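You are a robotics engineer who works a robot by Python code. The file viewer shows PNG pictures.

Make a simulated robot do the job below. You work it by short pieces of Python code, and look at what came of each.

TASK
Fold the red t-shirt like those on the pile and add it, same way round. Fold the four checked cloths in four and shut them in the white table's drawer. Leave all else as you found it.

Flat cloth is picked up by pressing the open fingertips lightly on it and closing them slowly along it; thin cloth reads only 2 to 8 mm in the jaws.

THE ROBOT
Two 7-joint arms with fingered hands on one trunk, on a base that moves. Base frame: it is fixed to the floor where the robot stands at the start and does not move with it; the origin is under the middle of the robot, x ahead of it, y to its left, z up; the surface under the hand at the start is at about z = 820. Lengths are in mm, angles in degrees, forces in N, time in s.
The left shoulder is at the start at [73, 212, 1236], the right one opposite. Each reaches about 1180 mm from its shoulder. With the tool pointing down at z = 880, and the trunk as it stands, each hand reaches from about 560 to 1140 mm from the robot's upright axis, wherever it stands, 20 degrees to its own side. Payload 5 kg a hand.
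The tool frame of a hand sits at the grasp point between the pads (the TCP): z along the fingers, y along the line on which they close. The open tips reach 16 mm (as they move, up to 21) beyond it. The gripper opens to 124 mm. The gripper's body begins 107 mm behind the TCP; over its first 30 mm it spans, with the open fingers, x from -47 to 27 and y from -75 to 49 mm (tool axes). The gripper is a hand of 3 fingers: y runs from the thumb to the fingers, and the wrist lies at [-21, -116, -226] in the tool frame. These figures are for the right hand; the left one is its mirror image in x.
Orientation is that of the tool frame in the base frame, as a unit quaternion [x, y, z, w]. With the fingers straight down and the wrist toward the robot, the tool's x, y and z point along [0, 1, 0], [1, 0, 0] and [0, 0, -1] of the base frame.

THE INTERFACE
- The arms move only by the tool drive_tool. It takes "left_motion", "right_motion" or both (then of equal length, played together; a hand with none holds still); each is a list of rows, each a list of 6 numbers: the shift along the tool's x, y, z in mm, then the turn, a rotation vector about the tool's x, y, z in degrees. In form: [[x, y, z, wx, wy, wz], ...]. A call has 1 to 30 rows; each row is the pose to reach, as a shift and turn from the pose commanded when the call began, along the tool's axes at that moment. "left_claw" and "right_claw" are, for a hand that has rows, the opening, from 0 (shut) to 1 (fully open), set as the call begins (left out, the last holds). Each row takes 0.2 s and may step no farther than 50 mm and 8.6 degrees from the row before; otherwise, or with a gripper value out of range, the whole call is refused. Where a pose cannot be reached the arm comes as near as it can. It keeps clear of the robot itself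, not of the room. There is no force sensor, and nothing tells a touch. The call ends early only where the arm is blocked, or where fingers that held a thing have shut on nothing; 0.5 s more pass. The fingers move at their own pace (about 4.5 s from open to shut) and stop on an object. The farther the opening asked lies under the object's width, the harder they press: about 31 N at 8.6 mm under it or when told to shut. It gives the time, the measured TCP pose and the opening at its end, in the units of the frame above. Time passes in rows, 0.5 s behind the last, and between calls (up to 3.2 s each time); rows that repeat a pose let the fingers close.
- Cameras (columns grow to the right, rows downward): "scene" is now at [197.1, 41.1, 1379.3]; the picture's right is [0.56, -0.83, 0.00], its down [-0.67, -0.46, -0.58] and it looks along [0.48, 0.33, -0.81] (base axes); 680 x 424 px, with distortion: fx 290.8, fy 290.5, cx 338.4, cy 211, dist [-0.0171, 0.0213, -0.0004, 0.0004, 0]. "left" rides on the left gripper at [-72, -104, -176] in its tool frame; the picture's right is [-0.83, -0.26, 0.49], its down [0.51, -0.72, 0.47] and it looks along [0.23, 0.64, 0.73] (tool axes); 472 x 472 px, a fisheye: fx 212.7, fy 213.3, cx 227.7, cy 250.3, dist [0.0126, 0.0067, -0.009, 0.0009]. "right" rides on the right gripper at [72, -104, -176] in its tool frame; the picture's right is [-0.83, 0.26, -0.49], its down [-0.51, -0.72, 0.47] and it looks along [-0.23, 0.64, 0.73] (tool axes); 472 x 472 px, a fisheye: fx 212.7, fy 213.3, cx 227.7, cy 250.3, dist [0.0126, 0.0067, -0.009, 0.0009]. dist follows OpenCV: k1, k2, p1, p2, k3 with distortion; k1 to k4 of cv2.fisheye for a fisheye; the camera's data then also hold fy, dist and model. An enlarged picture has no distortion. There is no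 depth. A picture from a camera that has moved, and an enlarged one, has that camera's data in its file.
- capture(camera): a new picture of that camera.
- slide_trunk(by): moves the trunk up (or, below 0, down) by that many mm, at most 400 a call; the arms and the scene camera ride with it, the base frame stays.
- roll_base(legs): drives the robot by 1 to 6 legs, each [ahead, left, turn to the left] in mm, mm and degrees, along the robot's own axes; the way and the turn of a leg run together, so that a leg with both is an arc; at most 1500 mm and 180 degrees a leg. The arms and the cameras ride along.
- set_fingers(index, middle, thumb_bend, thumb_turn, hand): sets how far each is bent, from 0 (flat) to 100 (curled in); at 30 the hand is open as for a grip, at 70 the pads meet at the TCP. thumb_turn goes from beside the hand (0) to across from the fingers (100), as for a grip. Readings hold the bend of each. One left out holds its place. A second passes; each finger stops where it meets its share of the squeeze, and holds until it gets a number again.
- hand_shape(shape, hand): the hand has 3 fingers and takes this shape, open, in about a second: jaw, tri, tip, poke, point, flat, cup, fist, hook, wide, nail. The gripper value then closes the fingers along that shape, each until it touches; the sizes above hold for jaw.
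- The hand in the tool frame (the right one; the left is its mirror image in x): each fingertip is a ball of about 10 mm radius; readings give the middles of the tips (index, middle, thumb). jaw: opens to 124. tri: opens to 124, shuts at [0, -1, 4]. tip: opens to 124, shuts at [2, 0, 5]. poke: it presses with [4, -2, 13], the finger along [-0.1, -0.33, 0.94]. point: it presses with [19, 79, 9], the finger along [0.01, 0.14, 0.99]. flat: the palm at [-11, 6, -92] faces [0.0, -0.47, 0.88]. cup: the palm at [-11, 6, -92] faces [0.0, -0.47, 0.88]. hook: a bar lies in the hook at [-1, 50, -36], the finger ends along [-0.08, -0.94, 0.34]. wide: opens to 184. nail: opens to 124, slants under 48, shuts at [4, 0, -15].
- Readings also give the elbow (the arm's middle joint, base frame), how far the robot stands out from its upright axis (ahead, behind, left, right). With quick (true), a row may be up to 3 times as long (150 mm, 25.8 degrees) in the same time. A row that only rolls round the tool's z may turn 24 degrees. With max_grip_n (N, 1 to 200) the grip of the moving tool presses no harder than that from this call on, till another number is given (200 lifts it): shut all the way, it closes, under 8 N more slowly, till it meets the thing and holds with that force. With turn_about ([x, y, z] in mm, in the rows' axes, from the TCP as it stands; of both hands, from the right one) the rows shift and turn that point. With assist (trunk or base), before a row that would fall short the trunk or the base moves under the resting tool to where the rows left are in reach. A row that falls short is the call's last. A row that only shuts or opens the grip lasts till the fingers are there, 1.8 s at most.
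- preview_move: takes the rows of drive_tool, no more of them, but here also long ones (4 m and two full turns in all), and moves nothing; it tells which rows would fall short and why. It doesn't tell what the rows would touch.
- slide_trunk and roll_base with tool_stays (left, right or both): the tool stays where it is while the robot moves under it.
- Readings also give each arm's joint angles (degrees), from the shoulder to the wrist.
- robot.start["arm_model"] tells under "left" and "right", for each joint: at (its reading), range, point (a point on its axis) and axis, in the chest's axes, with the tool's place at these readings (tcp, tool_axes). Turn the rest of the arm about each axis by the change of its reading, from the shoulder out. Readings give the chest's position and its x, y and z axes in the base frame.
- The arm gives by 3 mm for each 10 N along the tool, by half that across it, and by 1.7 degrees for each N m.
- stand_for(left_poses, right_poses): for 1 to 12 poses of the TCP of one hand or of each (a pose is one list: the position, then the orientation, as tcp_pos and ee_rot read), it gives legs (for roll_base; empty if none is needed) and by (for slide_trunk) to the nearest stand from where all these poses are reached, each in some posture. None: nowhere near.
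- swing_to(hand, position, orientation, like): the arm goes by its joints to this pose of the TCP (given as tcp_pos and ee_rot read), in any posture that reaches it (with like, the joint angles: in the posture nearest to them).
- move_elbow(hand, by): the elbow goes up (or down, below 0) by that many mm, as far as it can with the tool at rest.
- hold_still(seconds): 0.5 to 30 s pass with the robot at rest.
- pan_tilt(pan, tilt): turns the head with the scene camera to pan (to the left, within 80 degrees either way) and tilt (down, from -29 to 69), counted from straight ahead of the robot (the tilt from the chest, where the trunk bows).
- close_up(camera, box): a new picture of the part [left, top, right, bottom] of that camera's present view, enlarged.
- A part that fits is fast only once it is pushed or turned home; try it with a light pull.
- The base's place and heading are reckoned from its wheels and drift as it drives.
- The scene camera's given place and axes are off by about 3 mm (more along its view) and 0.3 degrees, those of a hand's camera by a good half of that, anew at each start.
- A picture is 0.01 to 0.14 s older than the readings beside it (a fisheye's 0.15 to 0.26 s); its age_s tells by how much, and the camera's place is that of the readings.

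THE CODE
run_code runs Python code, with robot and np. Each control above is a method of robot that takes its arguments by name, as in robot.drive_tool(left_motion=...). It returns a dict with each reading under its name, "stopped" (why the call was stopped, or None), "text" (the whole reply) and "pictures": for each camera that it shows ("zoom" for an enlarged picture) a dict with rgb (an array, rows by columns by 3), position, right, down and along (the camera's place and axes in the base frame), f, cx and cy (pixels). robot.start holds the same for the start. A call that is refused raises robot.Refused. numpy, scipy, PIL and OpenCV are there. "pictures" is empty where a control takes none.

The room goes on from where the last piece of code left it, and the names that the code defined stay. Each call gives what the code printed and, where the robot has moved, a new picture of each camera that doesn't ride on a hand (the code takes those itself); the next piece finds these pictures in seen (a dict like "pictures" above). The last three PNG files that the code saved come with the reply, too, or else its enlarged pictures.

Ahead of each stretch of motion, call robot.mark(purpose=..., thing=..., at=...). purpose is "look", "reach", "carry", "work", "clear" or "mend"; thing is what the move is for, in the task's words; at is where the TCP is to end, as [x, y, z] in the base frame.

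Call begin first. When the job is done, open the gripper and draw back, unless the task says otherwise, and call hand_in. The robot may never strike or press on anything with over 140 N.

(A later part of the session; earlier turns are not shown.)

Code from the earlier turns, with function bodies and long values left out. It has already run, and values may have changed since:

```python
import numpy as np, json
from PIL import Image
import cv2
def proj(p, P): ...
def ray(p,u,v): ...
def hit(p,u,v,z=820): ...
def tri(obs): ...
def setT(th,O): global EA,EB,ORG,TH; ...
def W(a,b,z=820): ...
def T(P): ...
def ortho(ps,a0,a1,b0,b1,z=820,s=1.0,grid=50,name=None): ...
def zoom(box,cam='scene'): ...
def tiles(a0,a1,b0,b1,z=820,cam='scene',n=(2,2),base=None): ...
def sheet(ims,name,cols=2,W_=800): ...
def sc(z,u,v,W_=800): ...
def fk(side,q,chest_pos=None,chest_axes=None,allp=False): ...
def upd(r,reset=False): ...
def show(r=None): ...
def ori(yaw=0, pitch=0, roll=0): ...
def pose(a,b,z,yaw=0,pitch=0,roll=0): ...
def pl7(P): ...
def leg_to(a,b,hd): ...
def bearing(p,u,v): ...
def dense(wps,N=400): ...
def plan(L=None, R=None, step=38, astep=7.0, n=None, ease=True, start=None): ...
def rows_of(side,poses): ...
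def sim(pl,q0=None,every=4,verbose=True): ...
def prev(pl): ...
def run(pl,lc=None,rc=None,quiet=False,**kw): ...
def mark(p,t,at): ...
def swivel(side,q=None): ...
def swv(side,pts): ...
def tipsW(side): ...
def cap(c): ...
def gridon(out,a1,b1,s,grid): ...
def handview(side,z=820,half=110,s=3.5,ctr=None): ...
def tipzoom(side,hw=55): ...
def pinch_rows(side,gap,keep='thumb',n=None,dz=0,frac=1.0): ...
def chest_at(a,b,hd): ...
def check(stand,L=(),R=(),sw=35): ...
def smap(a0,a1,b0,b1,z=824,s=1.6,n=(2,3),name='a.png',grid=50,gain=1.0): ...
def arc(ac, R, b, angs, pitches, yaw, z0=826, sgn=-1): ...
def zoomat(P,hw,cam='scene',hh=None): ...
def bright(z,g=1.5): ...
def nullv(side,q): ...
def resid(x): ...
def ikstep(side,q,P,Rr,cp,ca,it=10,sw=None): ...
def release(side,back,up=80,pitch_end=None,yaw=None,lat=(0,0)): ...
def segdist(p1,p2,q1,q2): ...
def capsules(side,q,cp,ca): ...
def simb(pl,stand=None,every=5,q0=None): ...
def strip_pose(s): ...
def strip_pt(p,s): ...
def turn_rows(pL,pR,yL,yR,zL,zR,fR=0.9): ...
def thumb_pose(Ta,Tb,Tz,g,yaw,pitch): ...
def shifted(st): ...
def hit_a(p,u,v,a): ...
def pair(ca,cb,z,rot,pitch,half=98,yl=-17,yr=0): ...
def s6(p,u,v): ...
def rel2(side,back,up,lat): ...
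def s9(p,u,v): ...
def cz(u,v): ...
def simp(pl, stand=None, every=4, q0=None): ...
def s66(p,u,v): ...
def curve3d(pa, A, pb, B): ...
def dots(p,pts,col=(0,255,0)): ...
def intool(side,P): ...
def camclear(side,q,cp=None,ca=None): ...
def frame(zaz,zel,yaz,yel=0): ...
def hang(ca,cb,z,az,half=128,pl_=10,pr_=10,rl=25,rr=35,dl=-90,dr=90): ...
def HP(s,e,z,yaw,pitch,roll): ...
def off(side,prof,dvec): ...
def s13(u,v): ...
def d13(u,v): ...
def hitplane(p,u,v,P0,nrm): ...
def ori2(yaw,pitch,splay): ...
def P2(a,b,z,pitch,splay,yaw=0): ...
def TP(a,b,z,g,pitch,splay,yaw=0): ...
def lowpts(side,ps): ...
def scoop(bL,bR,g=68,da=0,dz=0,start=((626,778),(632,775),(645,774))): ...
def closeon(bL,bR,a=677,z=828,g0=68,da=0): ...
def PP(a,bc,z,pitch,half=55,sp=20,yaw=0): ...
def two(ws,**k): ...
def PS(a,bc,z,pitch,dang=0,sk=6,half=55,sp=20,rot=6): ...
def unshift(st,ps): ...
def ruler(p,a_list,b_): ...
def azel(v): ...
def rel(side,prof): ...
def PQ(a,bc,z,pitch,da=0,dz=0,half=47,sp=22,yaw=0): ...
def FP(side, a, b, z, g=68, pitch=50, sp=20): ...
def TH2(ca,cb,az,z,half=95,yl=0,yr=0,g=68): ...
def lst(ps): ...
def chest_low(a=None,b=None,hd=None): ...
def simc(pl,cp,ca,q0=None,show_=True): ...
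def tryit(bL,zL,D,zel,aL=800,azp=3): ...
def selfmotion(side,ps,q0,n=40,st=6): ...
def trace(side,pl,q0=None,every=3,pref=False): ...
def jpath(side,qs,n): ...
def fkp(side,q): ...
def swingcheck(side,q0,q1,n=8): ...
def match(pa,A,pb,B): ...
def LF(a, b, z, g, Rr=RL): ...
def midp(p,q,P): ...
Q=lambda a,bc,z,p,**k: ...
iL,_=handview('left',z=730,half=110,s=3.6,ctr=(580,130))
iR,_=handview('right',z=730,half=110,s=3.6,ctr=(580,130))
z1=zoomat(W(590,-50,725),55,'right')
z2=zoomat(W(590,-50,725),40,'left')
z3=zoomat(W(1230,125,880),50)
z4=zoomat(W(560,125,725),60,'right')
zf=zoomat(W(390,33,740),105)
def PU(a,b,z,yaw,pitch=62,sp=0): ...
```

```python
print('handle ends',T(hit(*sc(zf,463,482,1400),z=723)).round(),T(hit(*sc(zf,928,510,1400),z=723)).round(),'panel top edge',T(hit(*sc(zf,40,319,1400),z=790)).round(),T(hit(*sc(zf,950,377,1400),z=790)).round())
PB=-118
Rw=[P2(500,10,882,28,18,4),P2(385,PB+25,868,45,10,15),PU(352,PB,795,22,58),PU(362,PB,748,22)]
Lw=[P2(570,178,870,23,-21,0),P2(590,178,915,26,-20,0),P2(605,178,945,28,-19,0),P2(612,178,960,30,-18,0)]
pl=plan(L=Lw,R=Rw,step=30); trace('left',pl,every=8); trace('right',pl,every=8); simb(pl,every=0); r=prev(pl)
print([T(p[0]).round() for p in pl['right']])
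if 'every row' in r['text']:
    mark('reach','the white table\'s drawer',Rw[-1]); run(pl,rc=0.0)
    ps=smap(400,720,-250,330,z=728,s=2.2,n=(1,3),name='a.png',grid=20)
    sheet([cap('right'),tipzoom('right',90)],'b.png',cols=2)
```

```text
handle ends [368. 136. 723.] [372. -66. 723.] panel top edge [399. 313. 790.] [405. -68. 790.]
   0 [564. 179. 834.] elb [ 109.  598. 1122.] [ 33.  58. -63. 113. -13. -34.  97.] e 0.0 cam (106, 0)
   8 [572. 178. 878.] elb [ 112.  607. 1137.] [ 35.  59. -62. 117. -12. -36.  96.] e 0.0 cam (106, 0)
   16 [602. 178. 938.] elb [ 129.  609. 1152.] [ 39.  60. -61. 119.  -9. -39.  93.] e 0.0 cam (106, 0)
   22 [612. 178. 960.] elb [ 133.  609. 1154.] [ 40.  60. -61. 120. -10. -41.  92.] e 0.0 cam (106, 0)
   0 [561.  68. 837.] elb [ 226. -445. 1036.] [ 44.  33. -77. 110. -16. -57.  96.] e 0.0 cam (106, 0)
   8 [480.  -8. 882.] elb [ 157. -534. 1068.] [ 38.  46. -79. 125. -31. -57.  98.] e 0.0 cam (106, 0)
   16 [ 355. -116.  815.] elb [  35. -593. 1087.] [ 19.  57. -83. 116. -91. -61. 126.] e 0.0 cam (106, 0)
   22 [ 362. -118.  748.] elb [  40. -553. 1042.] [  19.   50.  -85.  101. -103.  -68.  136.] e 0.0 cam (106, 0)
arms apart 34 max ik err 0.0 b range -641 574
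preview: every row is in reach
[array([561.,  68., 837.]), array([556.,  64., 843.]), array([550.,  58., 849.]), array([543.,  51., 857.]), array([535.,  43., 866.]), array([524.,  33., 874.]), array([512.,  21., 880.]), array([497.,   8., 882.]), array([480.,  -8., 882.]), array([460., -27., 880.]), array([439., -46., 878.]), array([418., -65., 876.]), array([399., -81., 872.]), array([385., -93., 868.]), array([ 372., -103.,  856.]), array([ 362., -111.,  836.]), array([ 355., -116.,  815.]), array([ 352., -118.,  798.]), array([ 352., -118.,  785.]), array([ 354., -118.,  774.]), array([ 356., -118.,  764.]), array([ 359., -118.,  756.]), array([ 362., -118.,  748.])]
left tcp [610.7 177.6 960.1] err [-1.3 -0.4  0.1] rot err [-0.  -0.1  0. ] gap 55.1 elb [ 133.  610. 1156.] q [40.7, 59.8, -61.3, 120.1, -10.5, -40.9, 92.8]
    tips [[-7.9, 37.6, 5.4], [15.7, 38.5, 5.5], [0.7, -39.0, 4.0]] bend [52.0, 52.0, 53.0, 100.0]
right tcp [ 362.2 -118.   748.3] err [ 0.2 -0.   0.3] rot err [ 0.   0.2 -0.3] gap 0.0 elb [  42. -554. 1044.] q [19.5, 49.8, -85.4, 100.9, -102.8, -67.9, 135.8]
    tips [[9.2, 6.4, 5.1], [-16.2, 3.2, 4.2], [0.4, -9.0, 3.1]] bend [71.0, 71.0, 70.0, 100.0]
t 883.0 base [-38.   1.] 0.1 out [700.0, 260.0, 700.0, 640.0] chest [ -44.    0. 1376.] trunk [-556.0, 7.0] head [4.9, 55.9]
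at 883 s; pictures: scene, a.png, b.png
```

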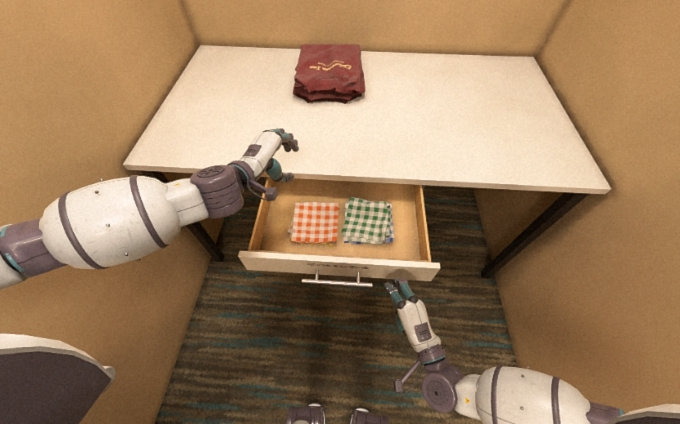

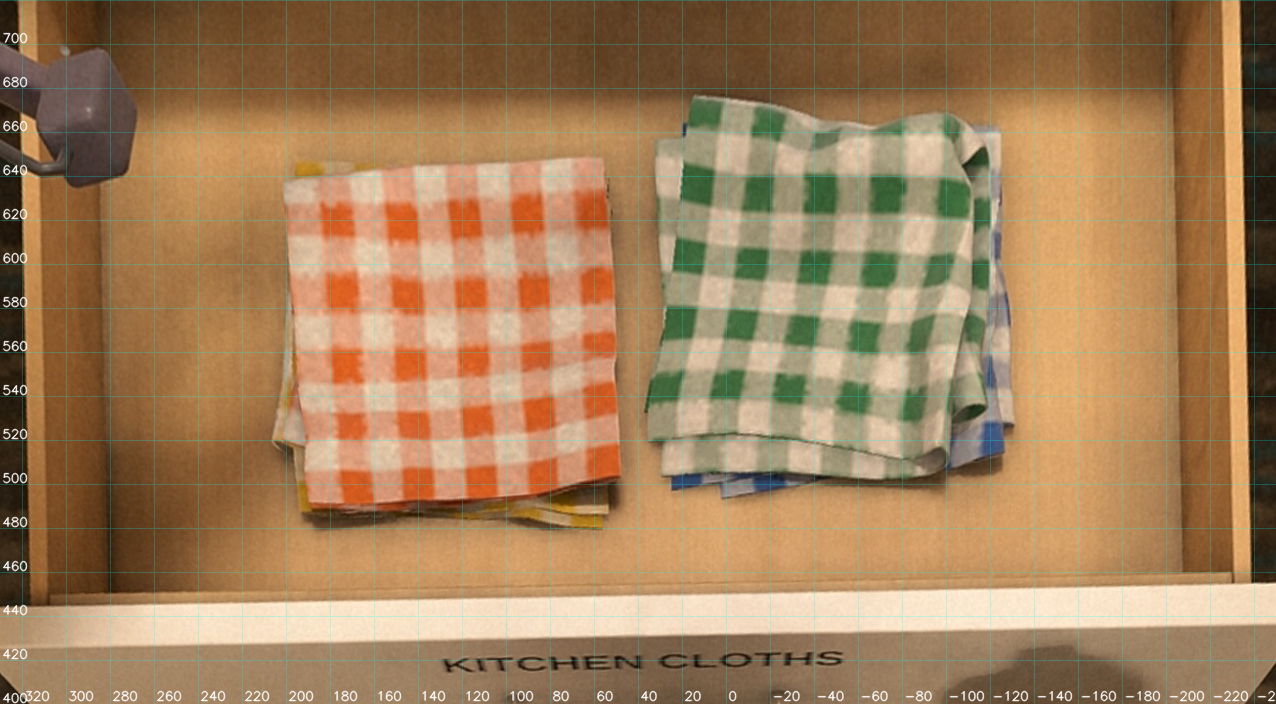

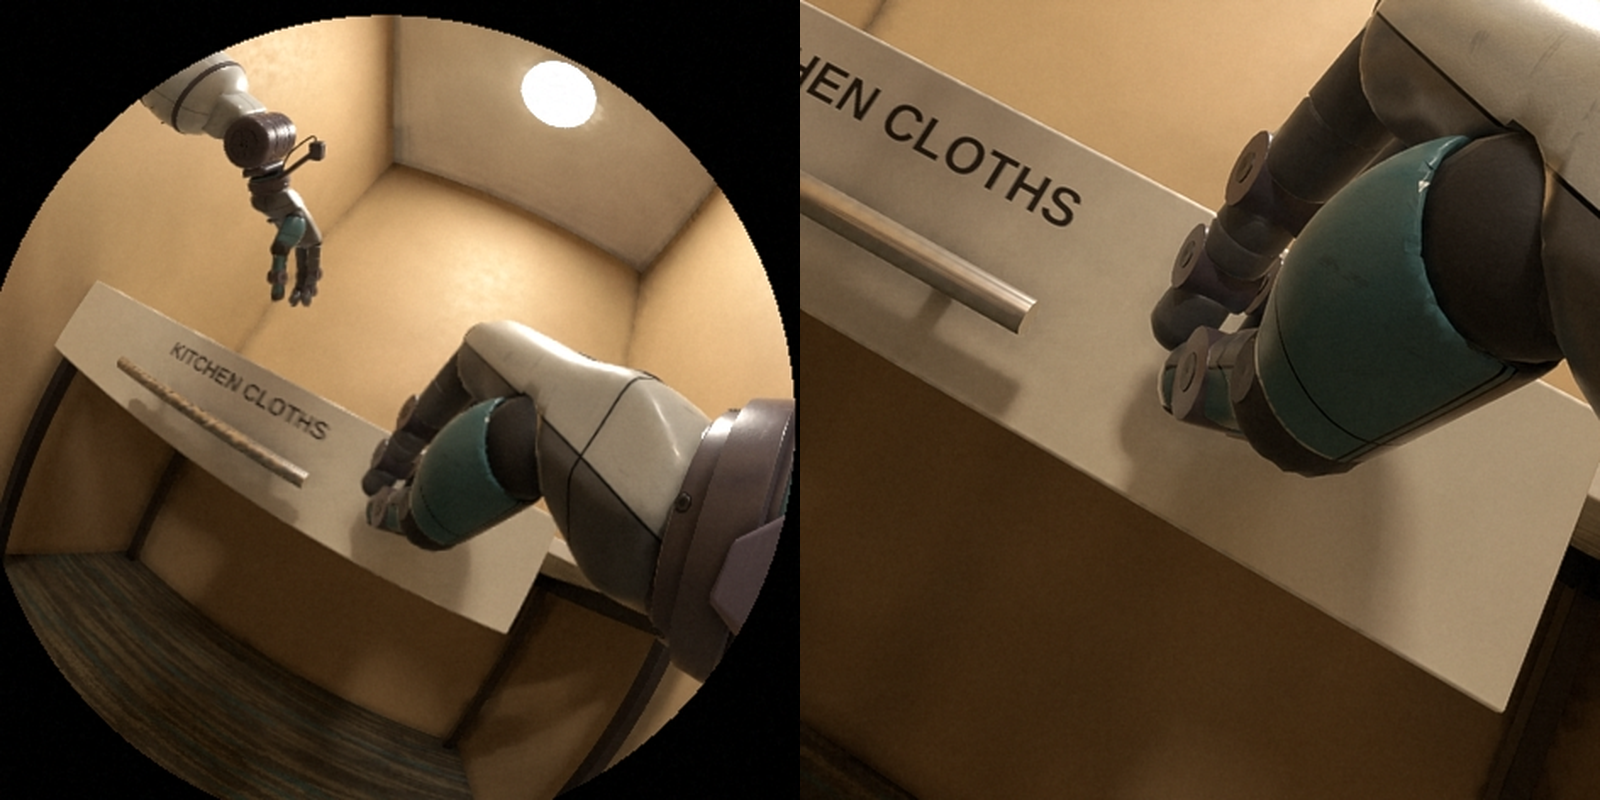

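```python
aa=[372,382,389,396,406,420,438,459,482,506,530,554,577,598,617,633,646,656,663,668,671]
pl={'right':[PU(a,PB+4.5*(a-362)/310,748,22-10*(a-362)/310) for a in aa]}
r=prev(pl)
if 'every row' in r['text']:
    mark('work','the white table\'s drawer',PU(682,PB+4.5,748,12)); run(pl)
    sheet([tipzoom('right',110),zoomat(W(697,-200,790),22),zoomat(W(697,300,790),30,'left'),zoomat(W(697,-240,790),30,'right')],'b.png',cols=2)
```

```text
preview: every row is in reach
left tcp [609.9 178.2 960.8] err [-2.1  0.2  0.8] rot err [-0.1 -0.2  0. ] gap 55.1 elb [ 133.  610. 1155.] q [40.7, 59.8, -61.3, 120.1, -10.5, -40.9, 92.8]
    tips [[-7.9, 37.6, 5.4], [15.7, 38.5, 5.5], [0.7, -39.0, 4.0]] bend [52.0, 52.0, 53.0, 100.0]
right tcp [ 663.8 -109.8  749. ] err [-7.2  3.7  1. ] rot err [-0.2  0.2 -0.5] gap 0.0 elb [ 175. -450. 1007.] q [36.0, 34.0, -76.3, 76.9, -90.0, -55.1, 139.9]
    tips [[8.7, 4.3, 3.5], [-14.8, 0.2, 2.4], [0.0, -11.4, 2.8]] bend [71.0, 73.0, 69.0, 100.0]
t 887.6 base [-38.   1.] 0.1 out [720.0, 260.0, 700.0, 540.0] chest [-4.500e+01  1.000e+00  1.376e+03] trunk [-556.0, 7.0] head [4.9, 55.9]
at 888 s; pictures: scene, b.png
```

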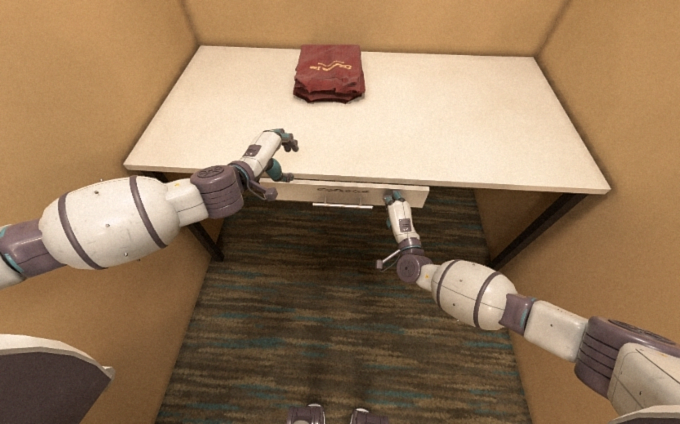

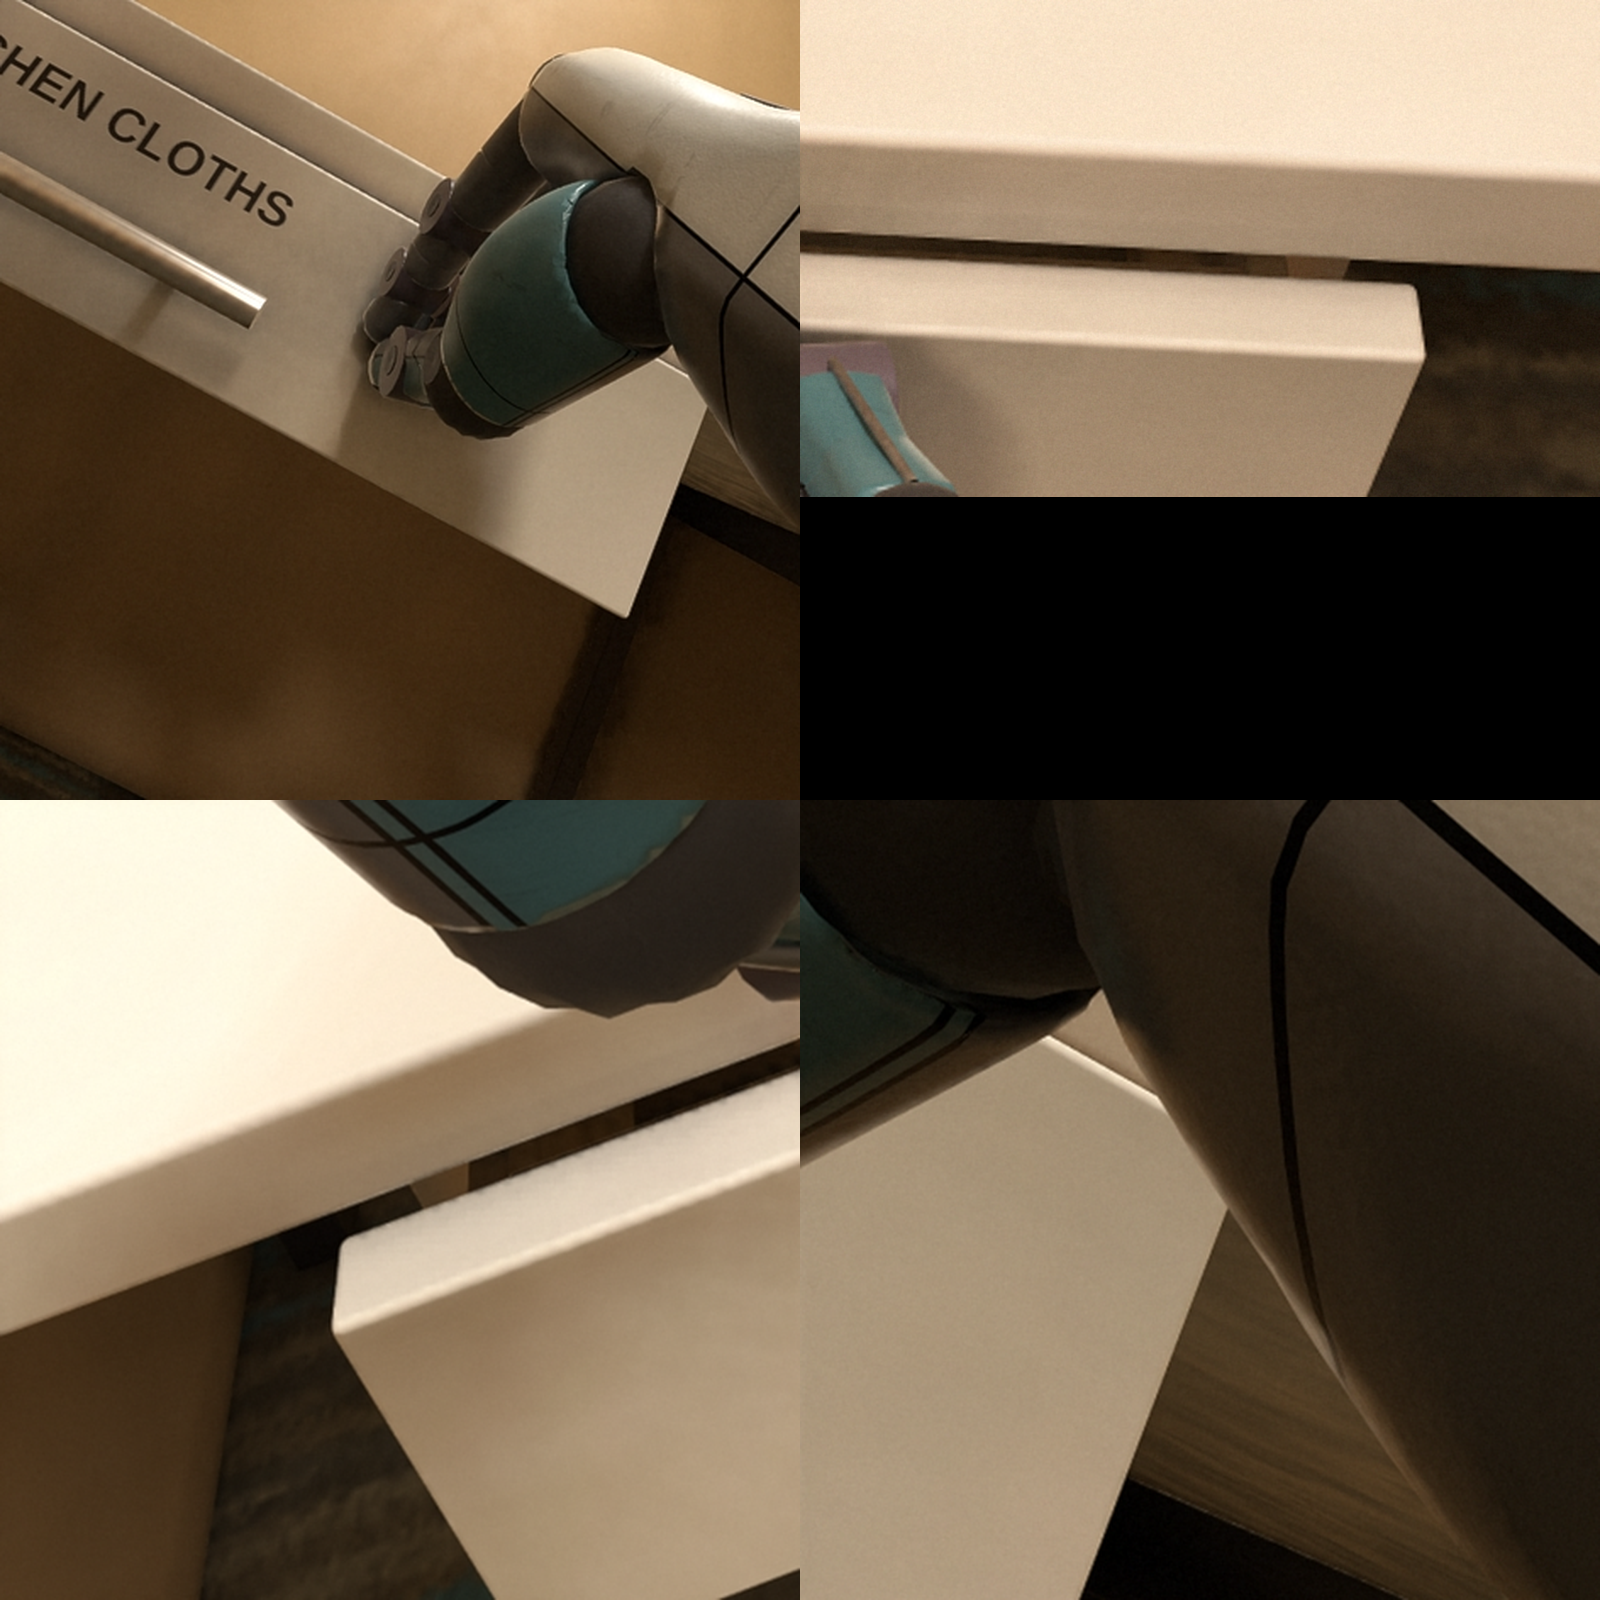

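```python
pl={'right':[PU(a,PB+5,748,12) for a in (675,680,685,689,691,692.5)]}
r=prev(pl)
if 'every row' in r['text']:
    run(pl)
    sheet([tipzoom('right',110),zoomat(W(697,-200,790),22),zoomat(W(697,300,790),30,'left')],'b.png',cols=2)
```

```text
preview: every row is in reach
left tcp [608.8 178.  961.2] err [-3.2  0.   1.2] rot err [-0.1 -0.2  0. ] gap 55.1 elb [ 133.  610. 1155.] q [40.7, 59.8, -61.3, 120.1, -10.5, -40.9, 92.8]
    tips [[-7.9, 37.6, 5.4], [15.7, 38.5, 5.5], [0.7, -39.0, 4.0]] bend [52.0, 52.0, 53.0, 100.0]
right tcp [ 683.1 -109.3  749.6] err [-9.4  3.7  1.6] rot err [-0.5  0.2 -0.5] gap 0.0 elb [ 187. -440. 1007.] q [37.3, 32.6, -76.0, 74.1, -90.4, -54.1, 141.3]
    tips [[9.9, 3.1, 3.8], [-15.1, -1.0, 1.0], [-0.7, -12.3, 3.0]] bend [71.0, 73.0, 69.0, 100.0]
t 889.2 base [-38.   1.] 0.1 out [740.0, 260.0, 700.0, 530.0] chest [-4.600e+01  1.000e+00  1.376e+03] trunk [-556.0, 7.0] head [4.9, 55.9]
at 889 s; pictures: scene, b.png
```

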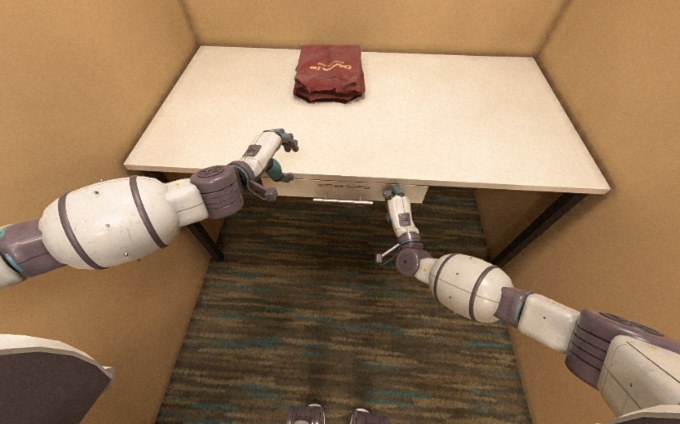

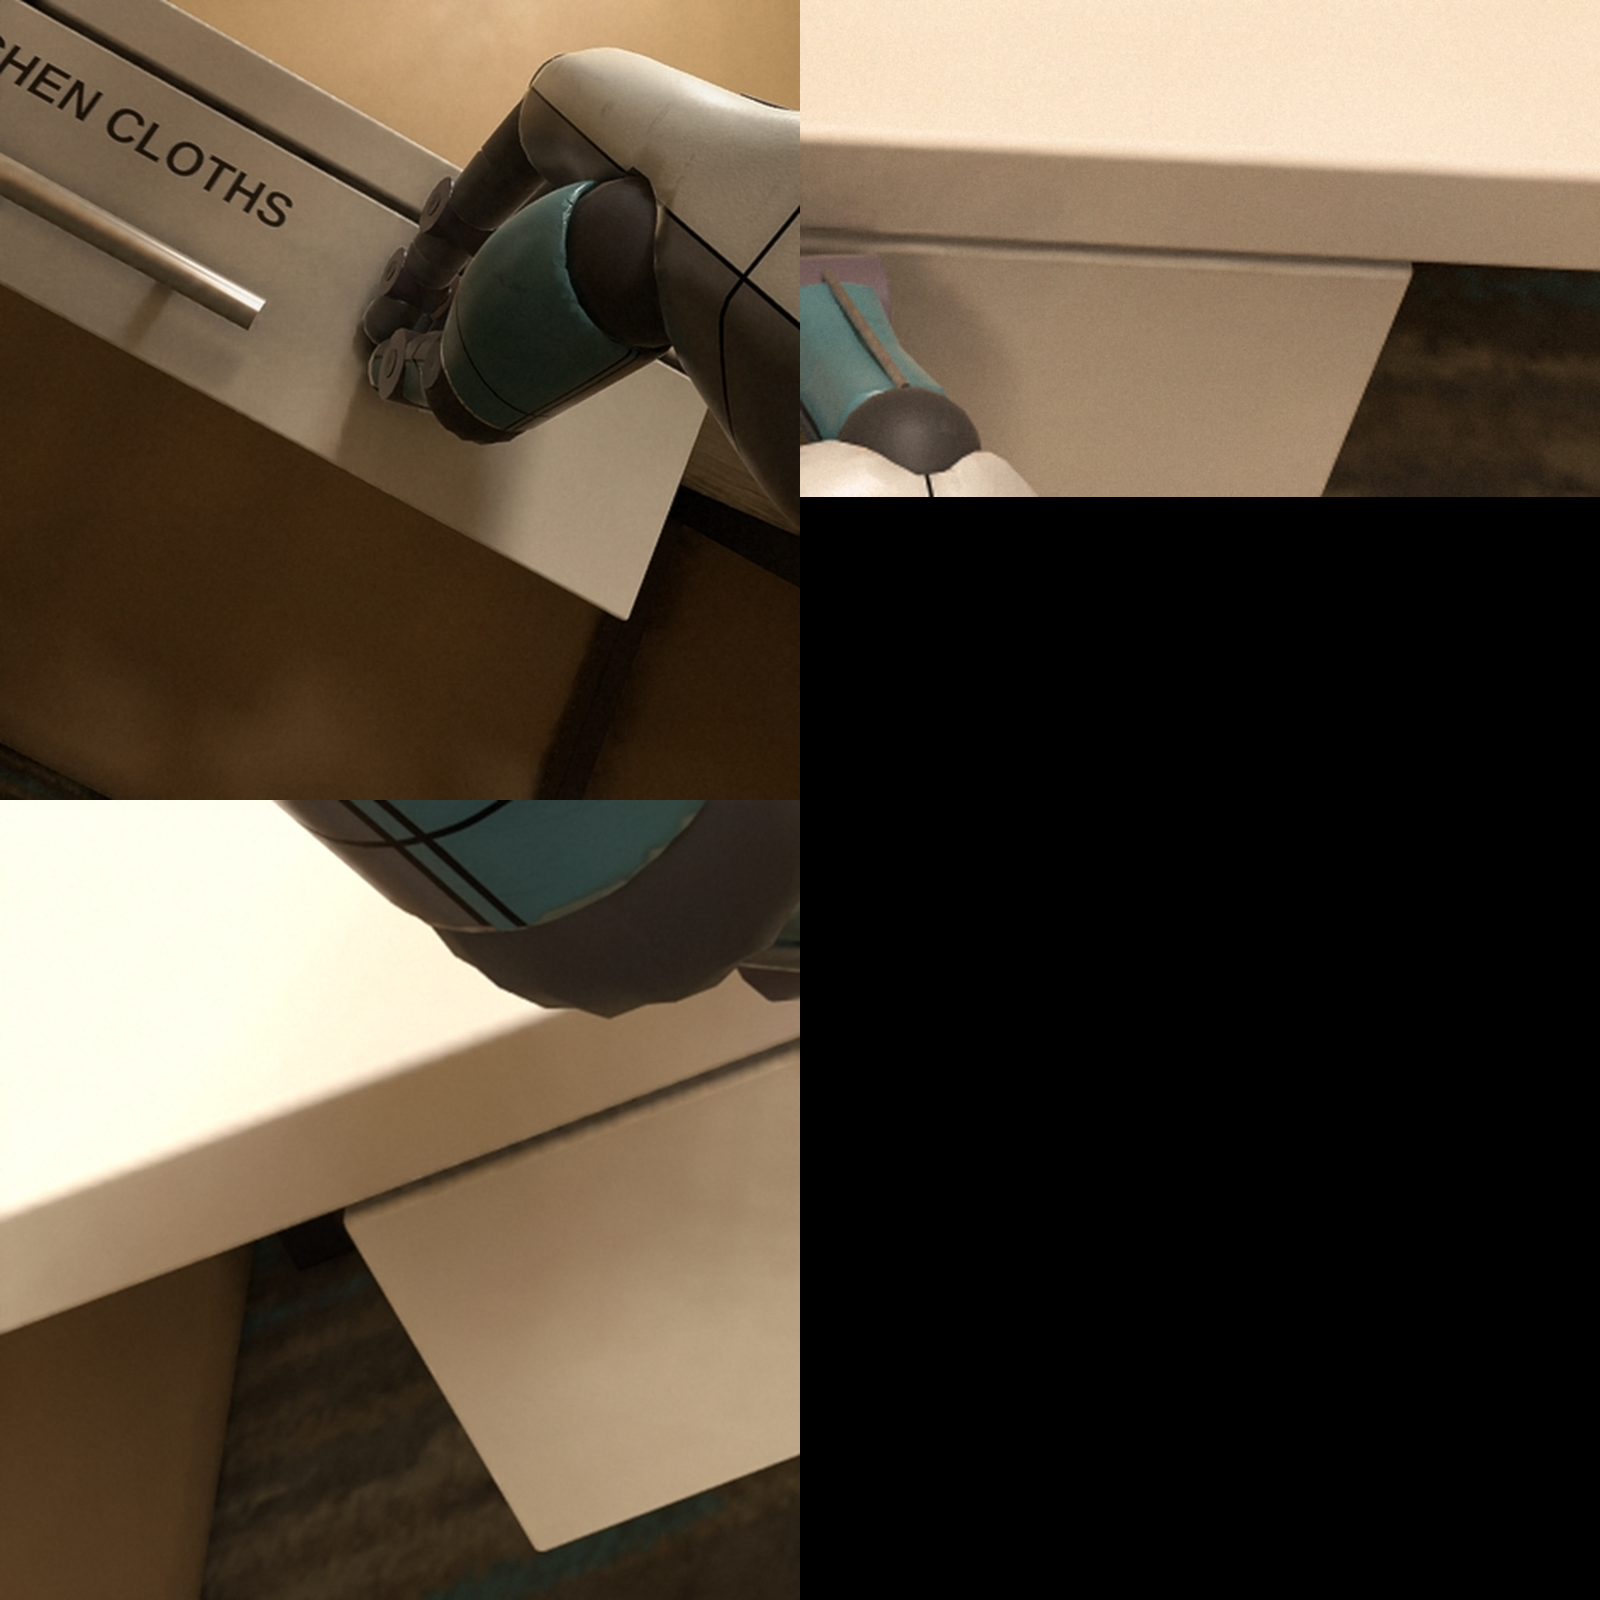

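```python
b4=zoomat(W(697,-200,790),22)
run({'right':[PU(695.5,PB+5,748,12)]*2})
af=zoomat(W(697,-200,790),22); sheet([b4,af],'b.png',cols=1,W_=1000)
for z_ in (b4,af):
    g_=z_['rgb'].astype(float).mean(2); h,w=g_.shape; col=g_[:,int(w*0.55):int(w*0.6)].mean(1); d=np.diff(cv2.GaussianBlur(col[:,None],(1,5),0)[:,0])
    print([(i,round(d[i],1)) for i in range(int(h*0.2),int(h*0.65)) if abs(d[i])>0.8 and abs(d[i])>=abs(d[i-1]) and abs(d[i])>abs(d[i+1])],h)
```

```text
left tcp [608.7 178.1 961.5] err [-3.3  0.1  1.5] rot err [-0.2 -0.3  0.1] gap 55.1 elb [ 133.  610. 1155.] q [40.7, 59.8, -61.3, 120.1, -10.5, -40.9, 92.8]
    tips [[-7.9, 37.6, 5.4], [15.7, 38.5, 5.5], [0.7, -39.0, 4.0]] bend [52.0, 52.0, 53.0, 100.0]
right tcp [ 683.6 -109.1  750.3] err [-11.9   3.9   2.3] rot err [-0.5  0.2 -0.5] gap 0.0 elb [ 187. -440. 1007.] q [37.4, 32.6, -76.0, 74.1, -90.4, -54.1, 141.5]
    tips [[10.2, 1.5, 3.6], [-15.2, -2.0, 0.5], [-0.7, -12.3, 3.0]] bend [71.0, 73.0, 68.0, 100.0]
t 890.2 base [-38.   1.] 0.1 out [740.0, 260.0, 700.0, 530.0] chest [-4.600e+01  1.000e+00  1.376e+03] trunk [-556.0, 7.0] head [4.9, 55.9]
[(139, np.float64(-10.4)), (213, np.float64(-11.8)), (222, np.float64(9.3)), (231, np.float64(-3.5)), (235, np.float64(1.0))] 423
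[(122, np.float64(0.8)), (139, np.float64(-9.6)), (213, np.float64(-11.6)), (222, np.float64(8.9)), (231, np.float64(-3.3)), (235, np.float64(1.5))] 423
at 890 s; pictures: scene, b.png
```

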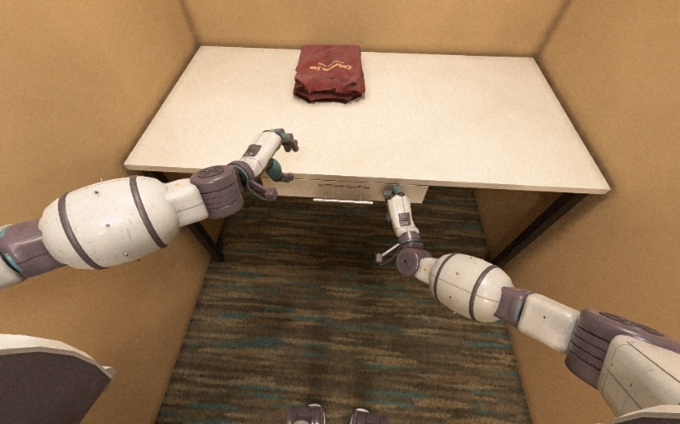

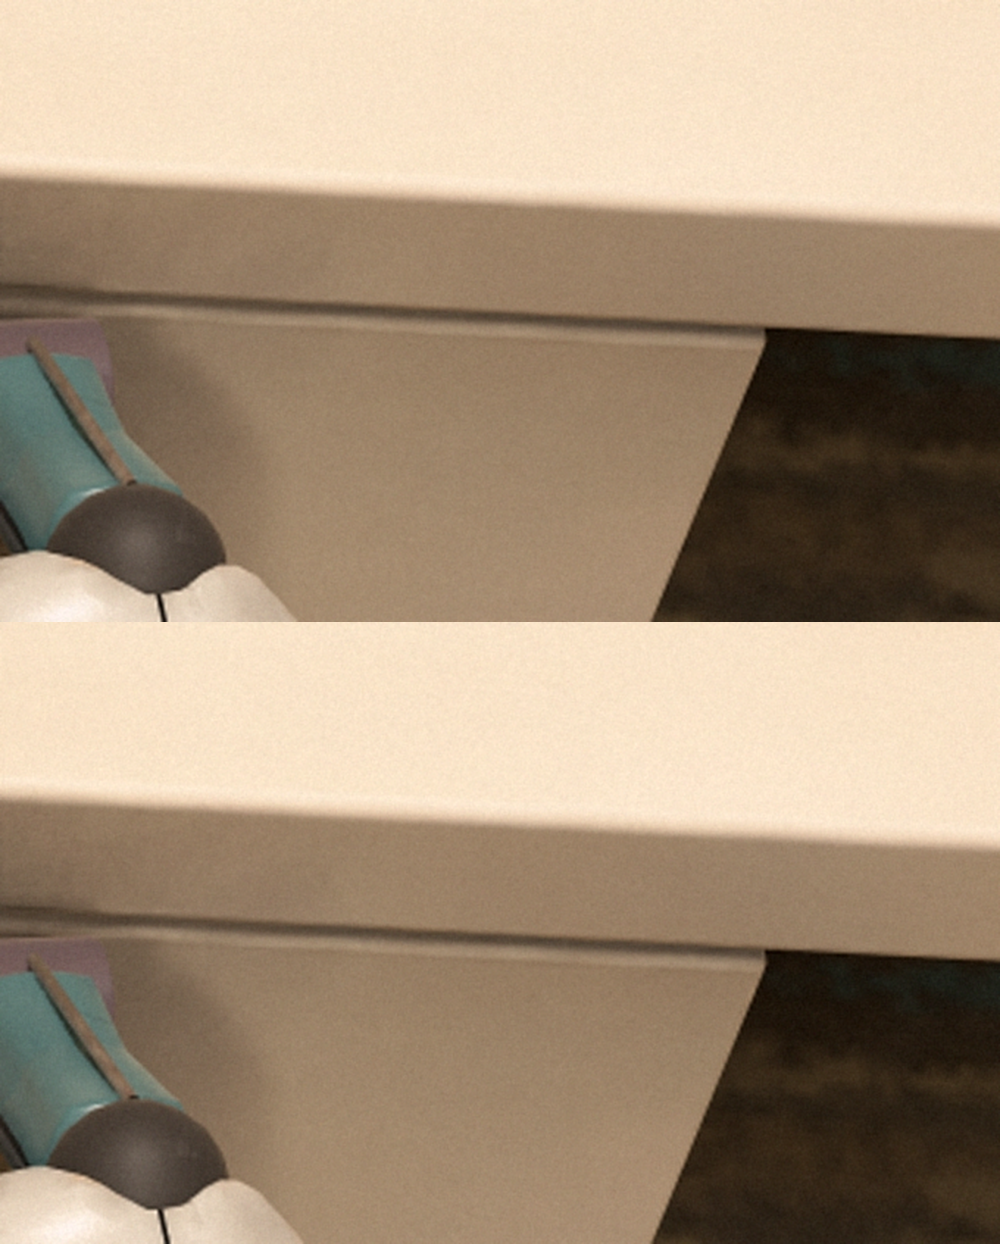

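```python
e=P2(560,-150,900,36,14,5); mark('clear','the white table\'s drawer',e)
pl=plan(R=[PU(640,PB+3,750,12),P2(580,-130,800,54,5,10),e],step=28); trace('right',pl,every=5); r=prev(pl)
if 'every row' in r['text']: run(pl,rc=0.6)
```

```text
0 [ 687. -113.  748.] elb [ 185. -439. 1008.] [ 37.  33. -76.  74. -90. -54. 142.] e 0.0 cam (106, 0)
   5 [ 615. -119.  760.] elb [ 142. -486. 1018.] [ 33.  39. -75.  87. -86. -54. 135.] e 0.0 cam (106, 0)
   10 [ 564. -142.  854.] elb [ 116. -576. 1097.] [ 34.  54. -72. 112. -54. -45. 115.] e 0.0 cam (106, 0)
   14 [ 560. -150.  900.] elb [ 125. -602. 1141.] [ 40.  59. -73. 119. -35. -43. 107.] e 0.0 cam (106, 0)
preview: every row is in reach
left tcp [610.6 177.7 959.5] err [-1.4 -0.3 -0.5] rot err [-0.  -0.2 -0. ] gap 55.1 elb [ 133.  610. 1155.] q [40.7, 59.8, -61.3, 120.1, -10.5, -40.9, 92.8]
    tips [[-7.9, 37.6, 5.4], [15.7, 38.5, 5.5], [0.7, -39.0, 4.0]] bend [52.0, 52.0, 53.0, 100.0]
right tcp [ 559.  -150.3  900.1] err [-1.  -0.3  0.1] rot err [-0.2  0.  -0. ] gap 74.1 elb [ 129. -603. 1143.] q [40.2, 59.0, -73.8, 119.9, -35.8, -44.2, 107.5]
    tips [[7.7, 47.2, 5.2], [-15.9, 46.8, 4.7], [-0.1, -48.4, 3.1]] bend [46.0, 46.0, 47.0, 100.0]
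t 893.7 base [-38.   1.] 0.1 out [700.0, 260.0, 700.0, 690.0] chest [ -44.    0. 1376.] trunk [-556.0, 7.0] head [4.9, 55.9]
at 894 s; pictures: scene
```

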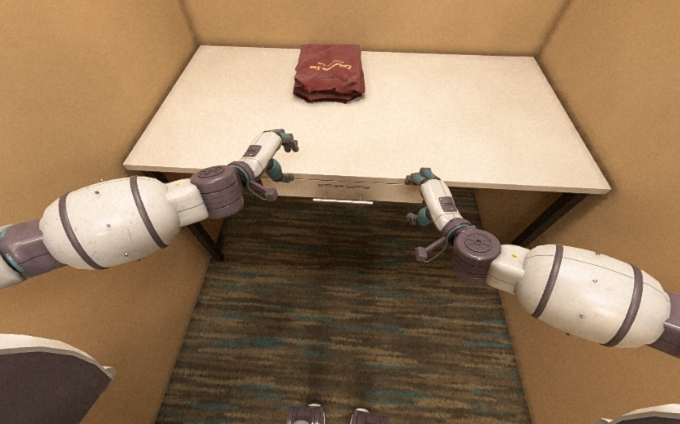

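```python
s0=cap('scene'); Image.fromarray(s0['rgb']).resize((1360,848),Image.LANCZOS).save('a.png')
sheet([zoomat(W(697,33,760),110),zoomat(W(1230,125,870),62),zoomat(W(697,-200,790),22),robot.start['pictures']['scene'] if 'pictures' in robot.start else s0],'b.png',cols=2)
```

```text
at 894 s; pictures: a.png, b.png
```

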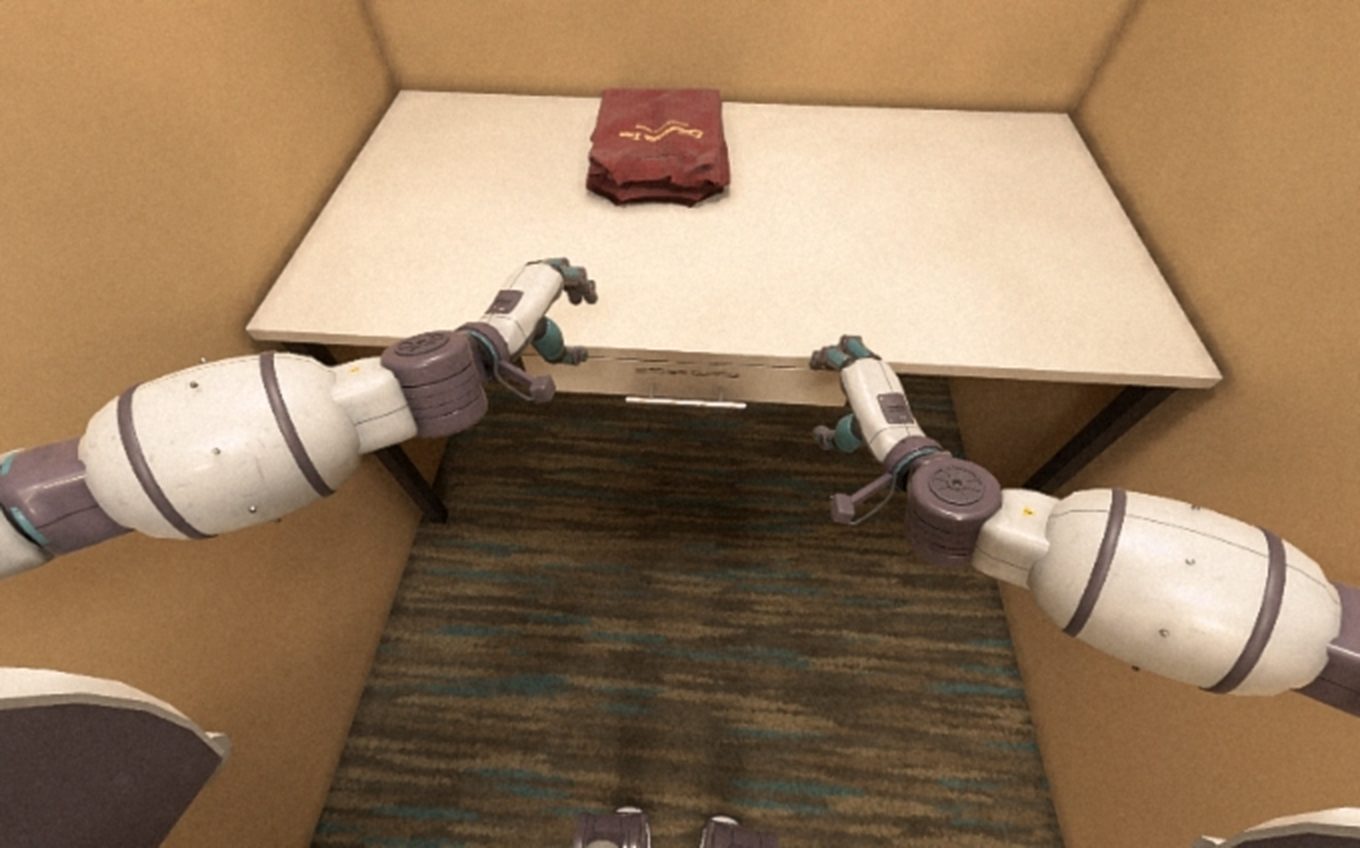

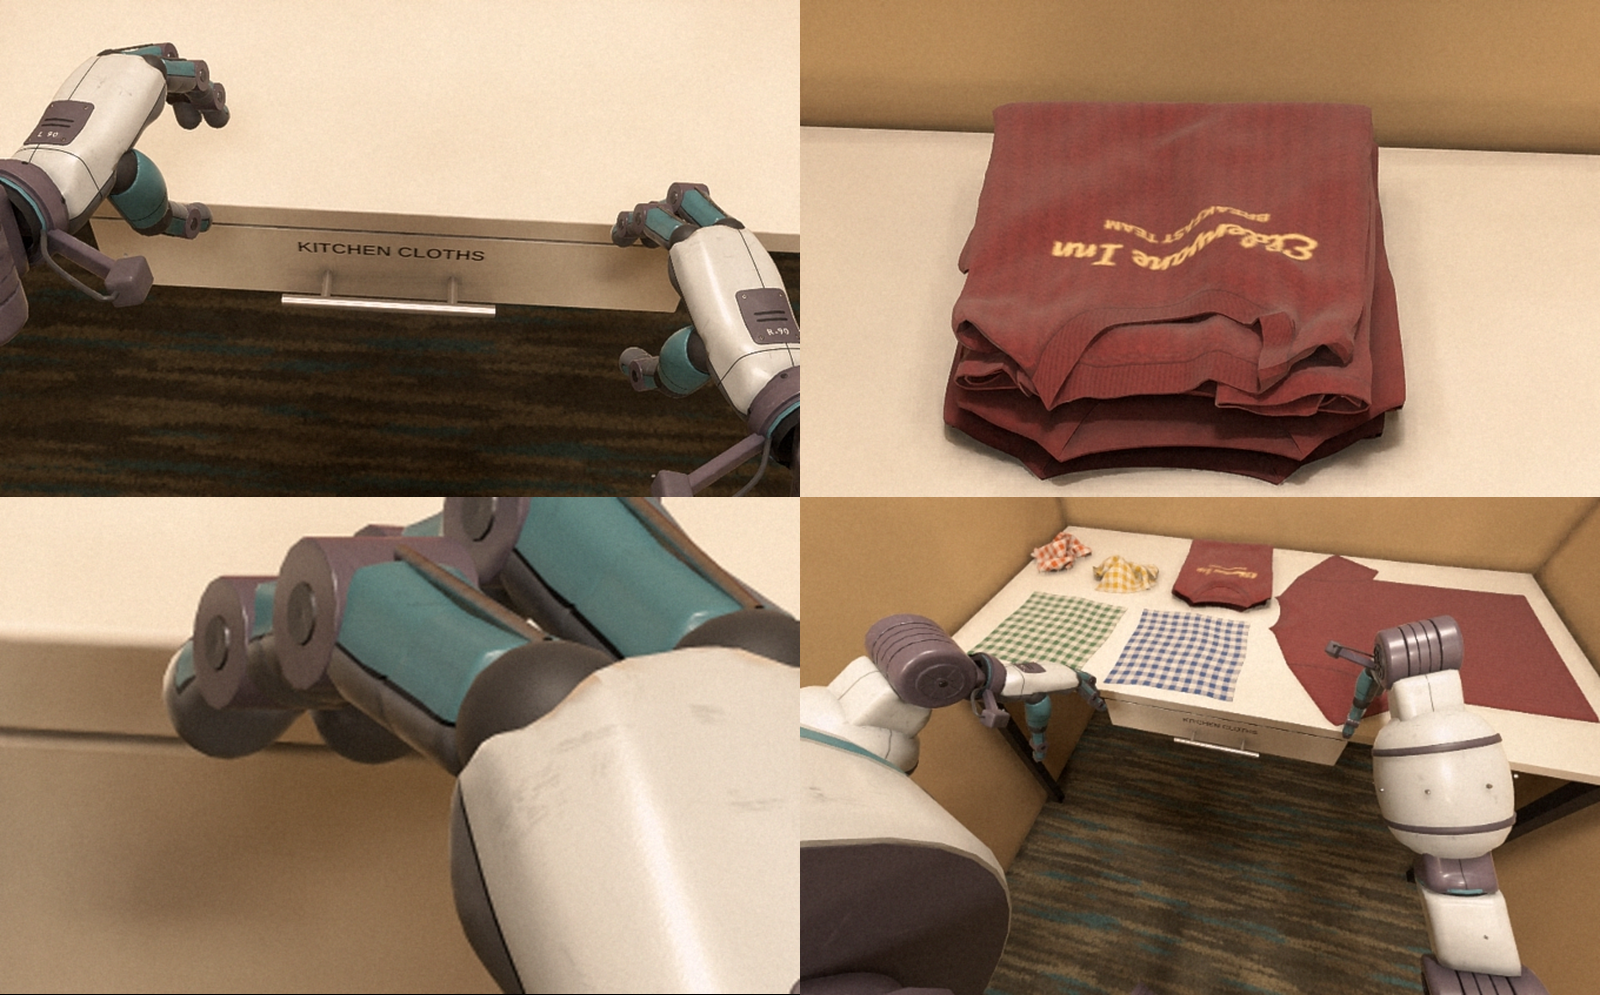

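Request:
hand_in()

```text
Handed in.
```

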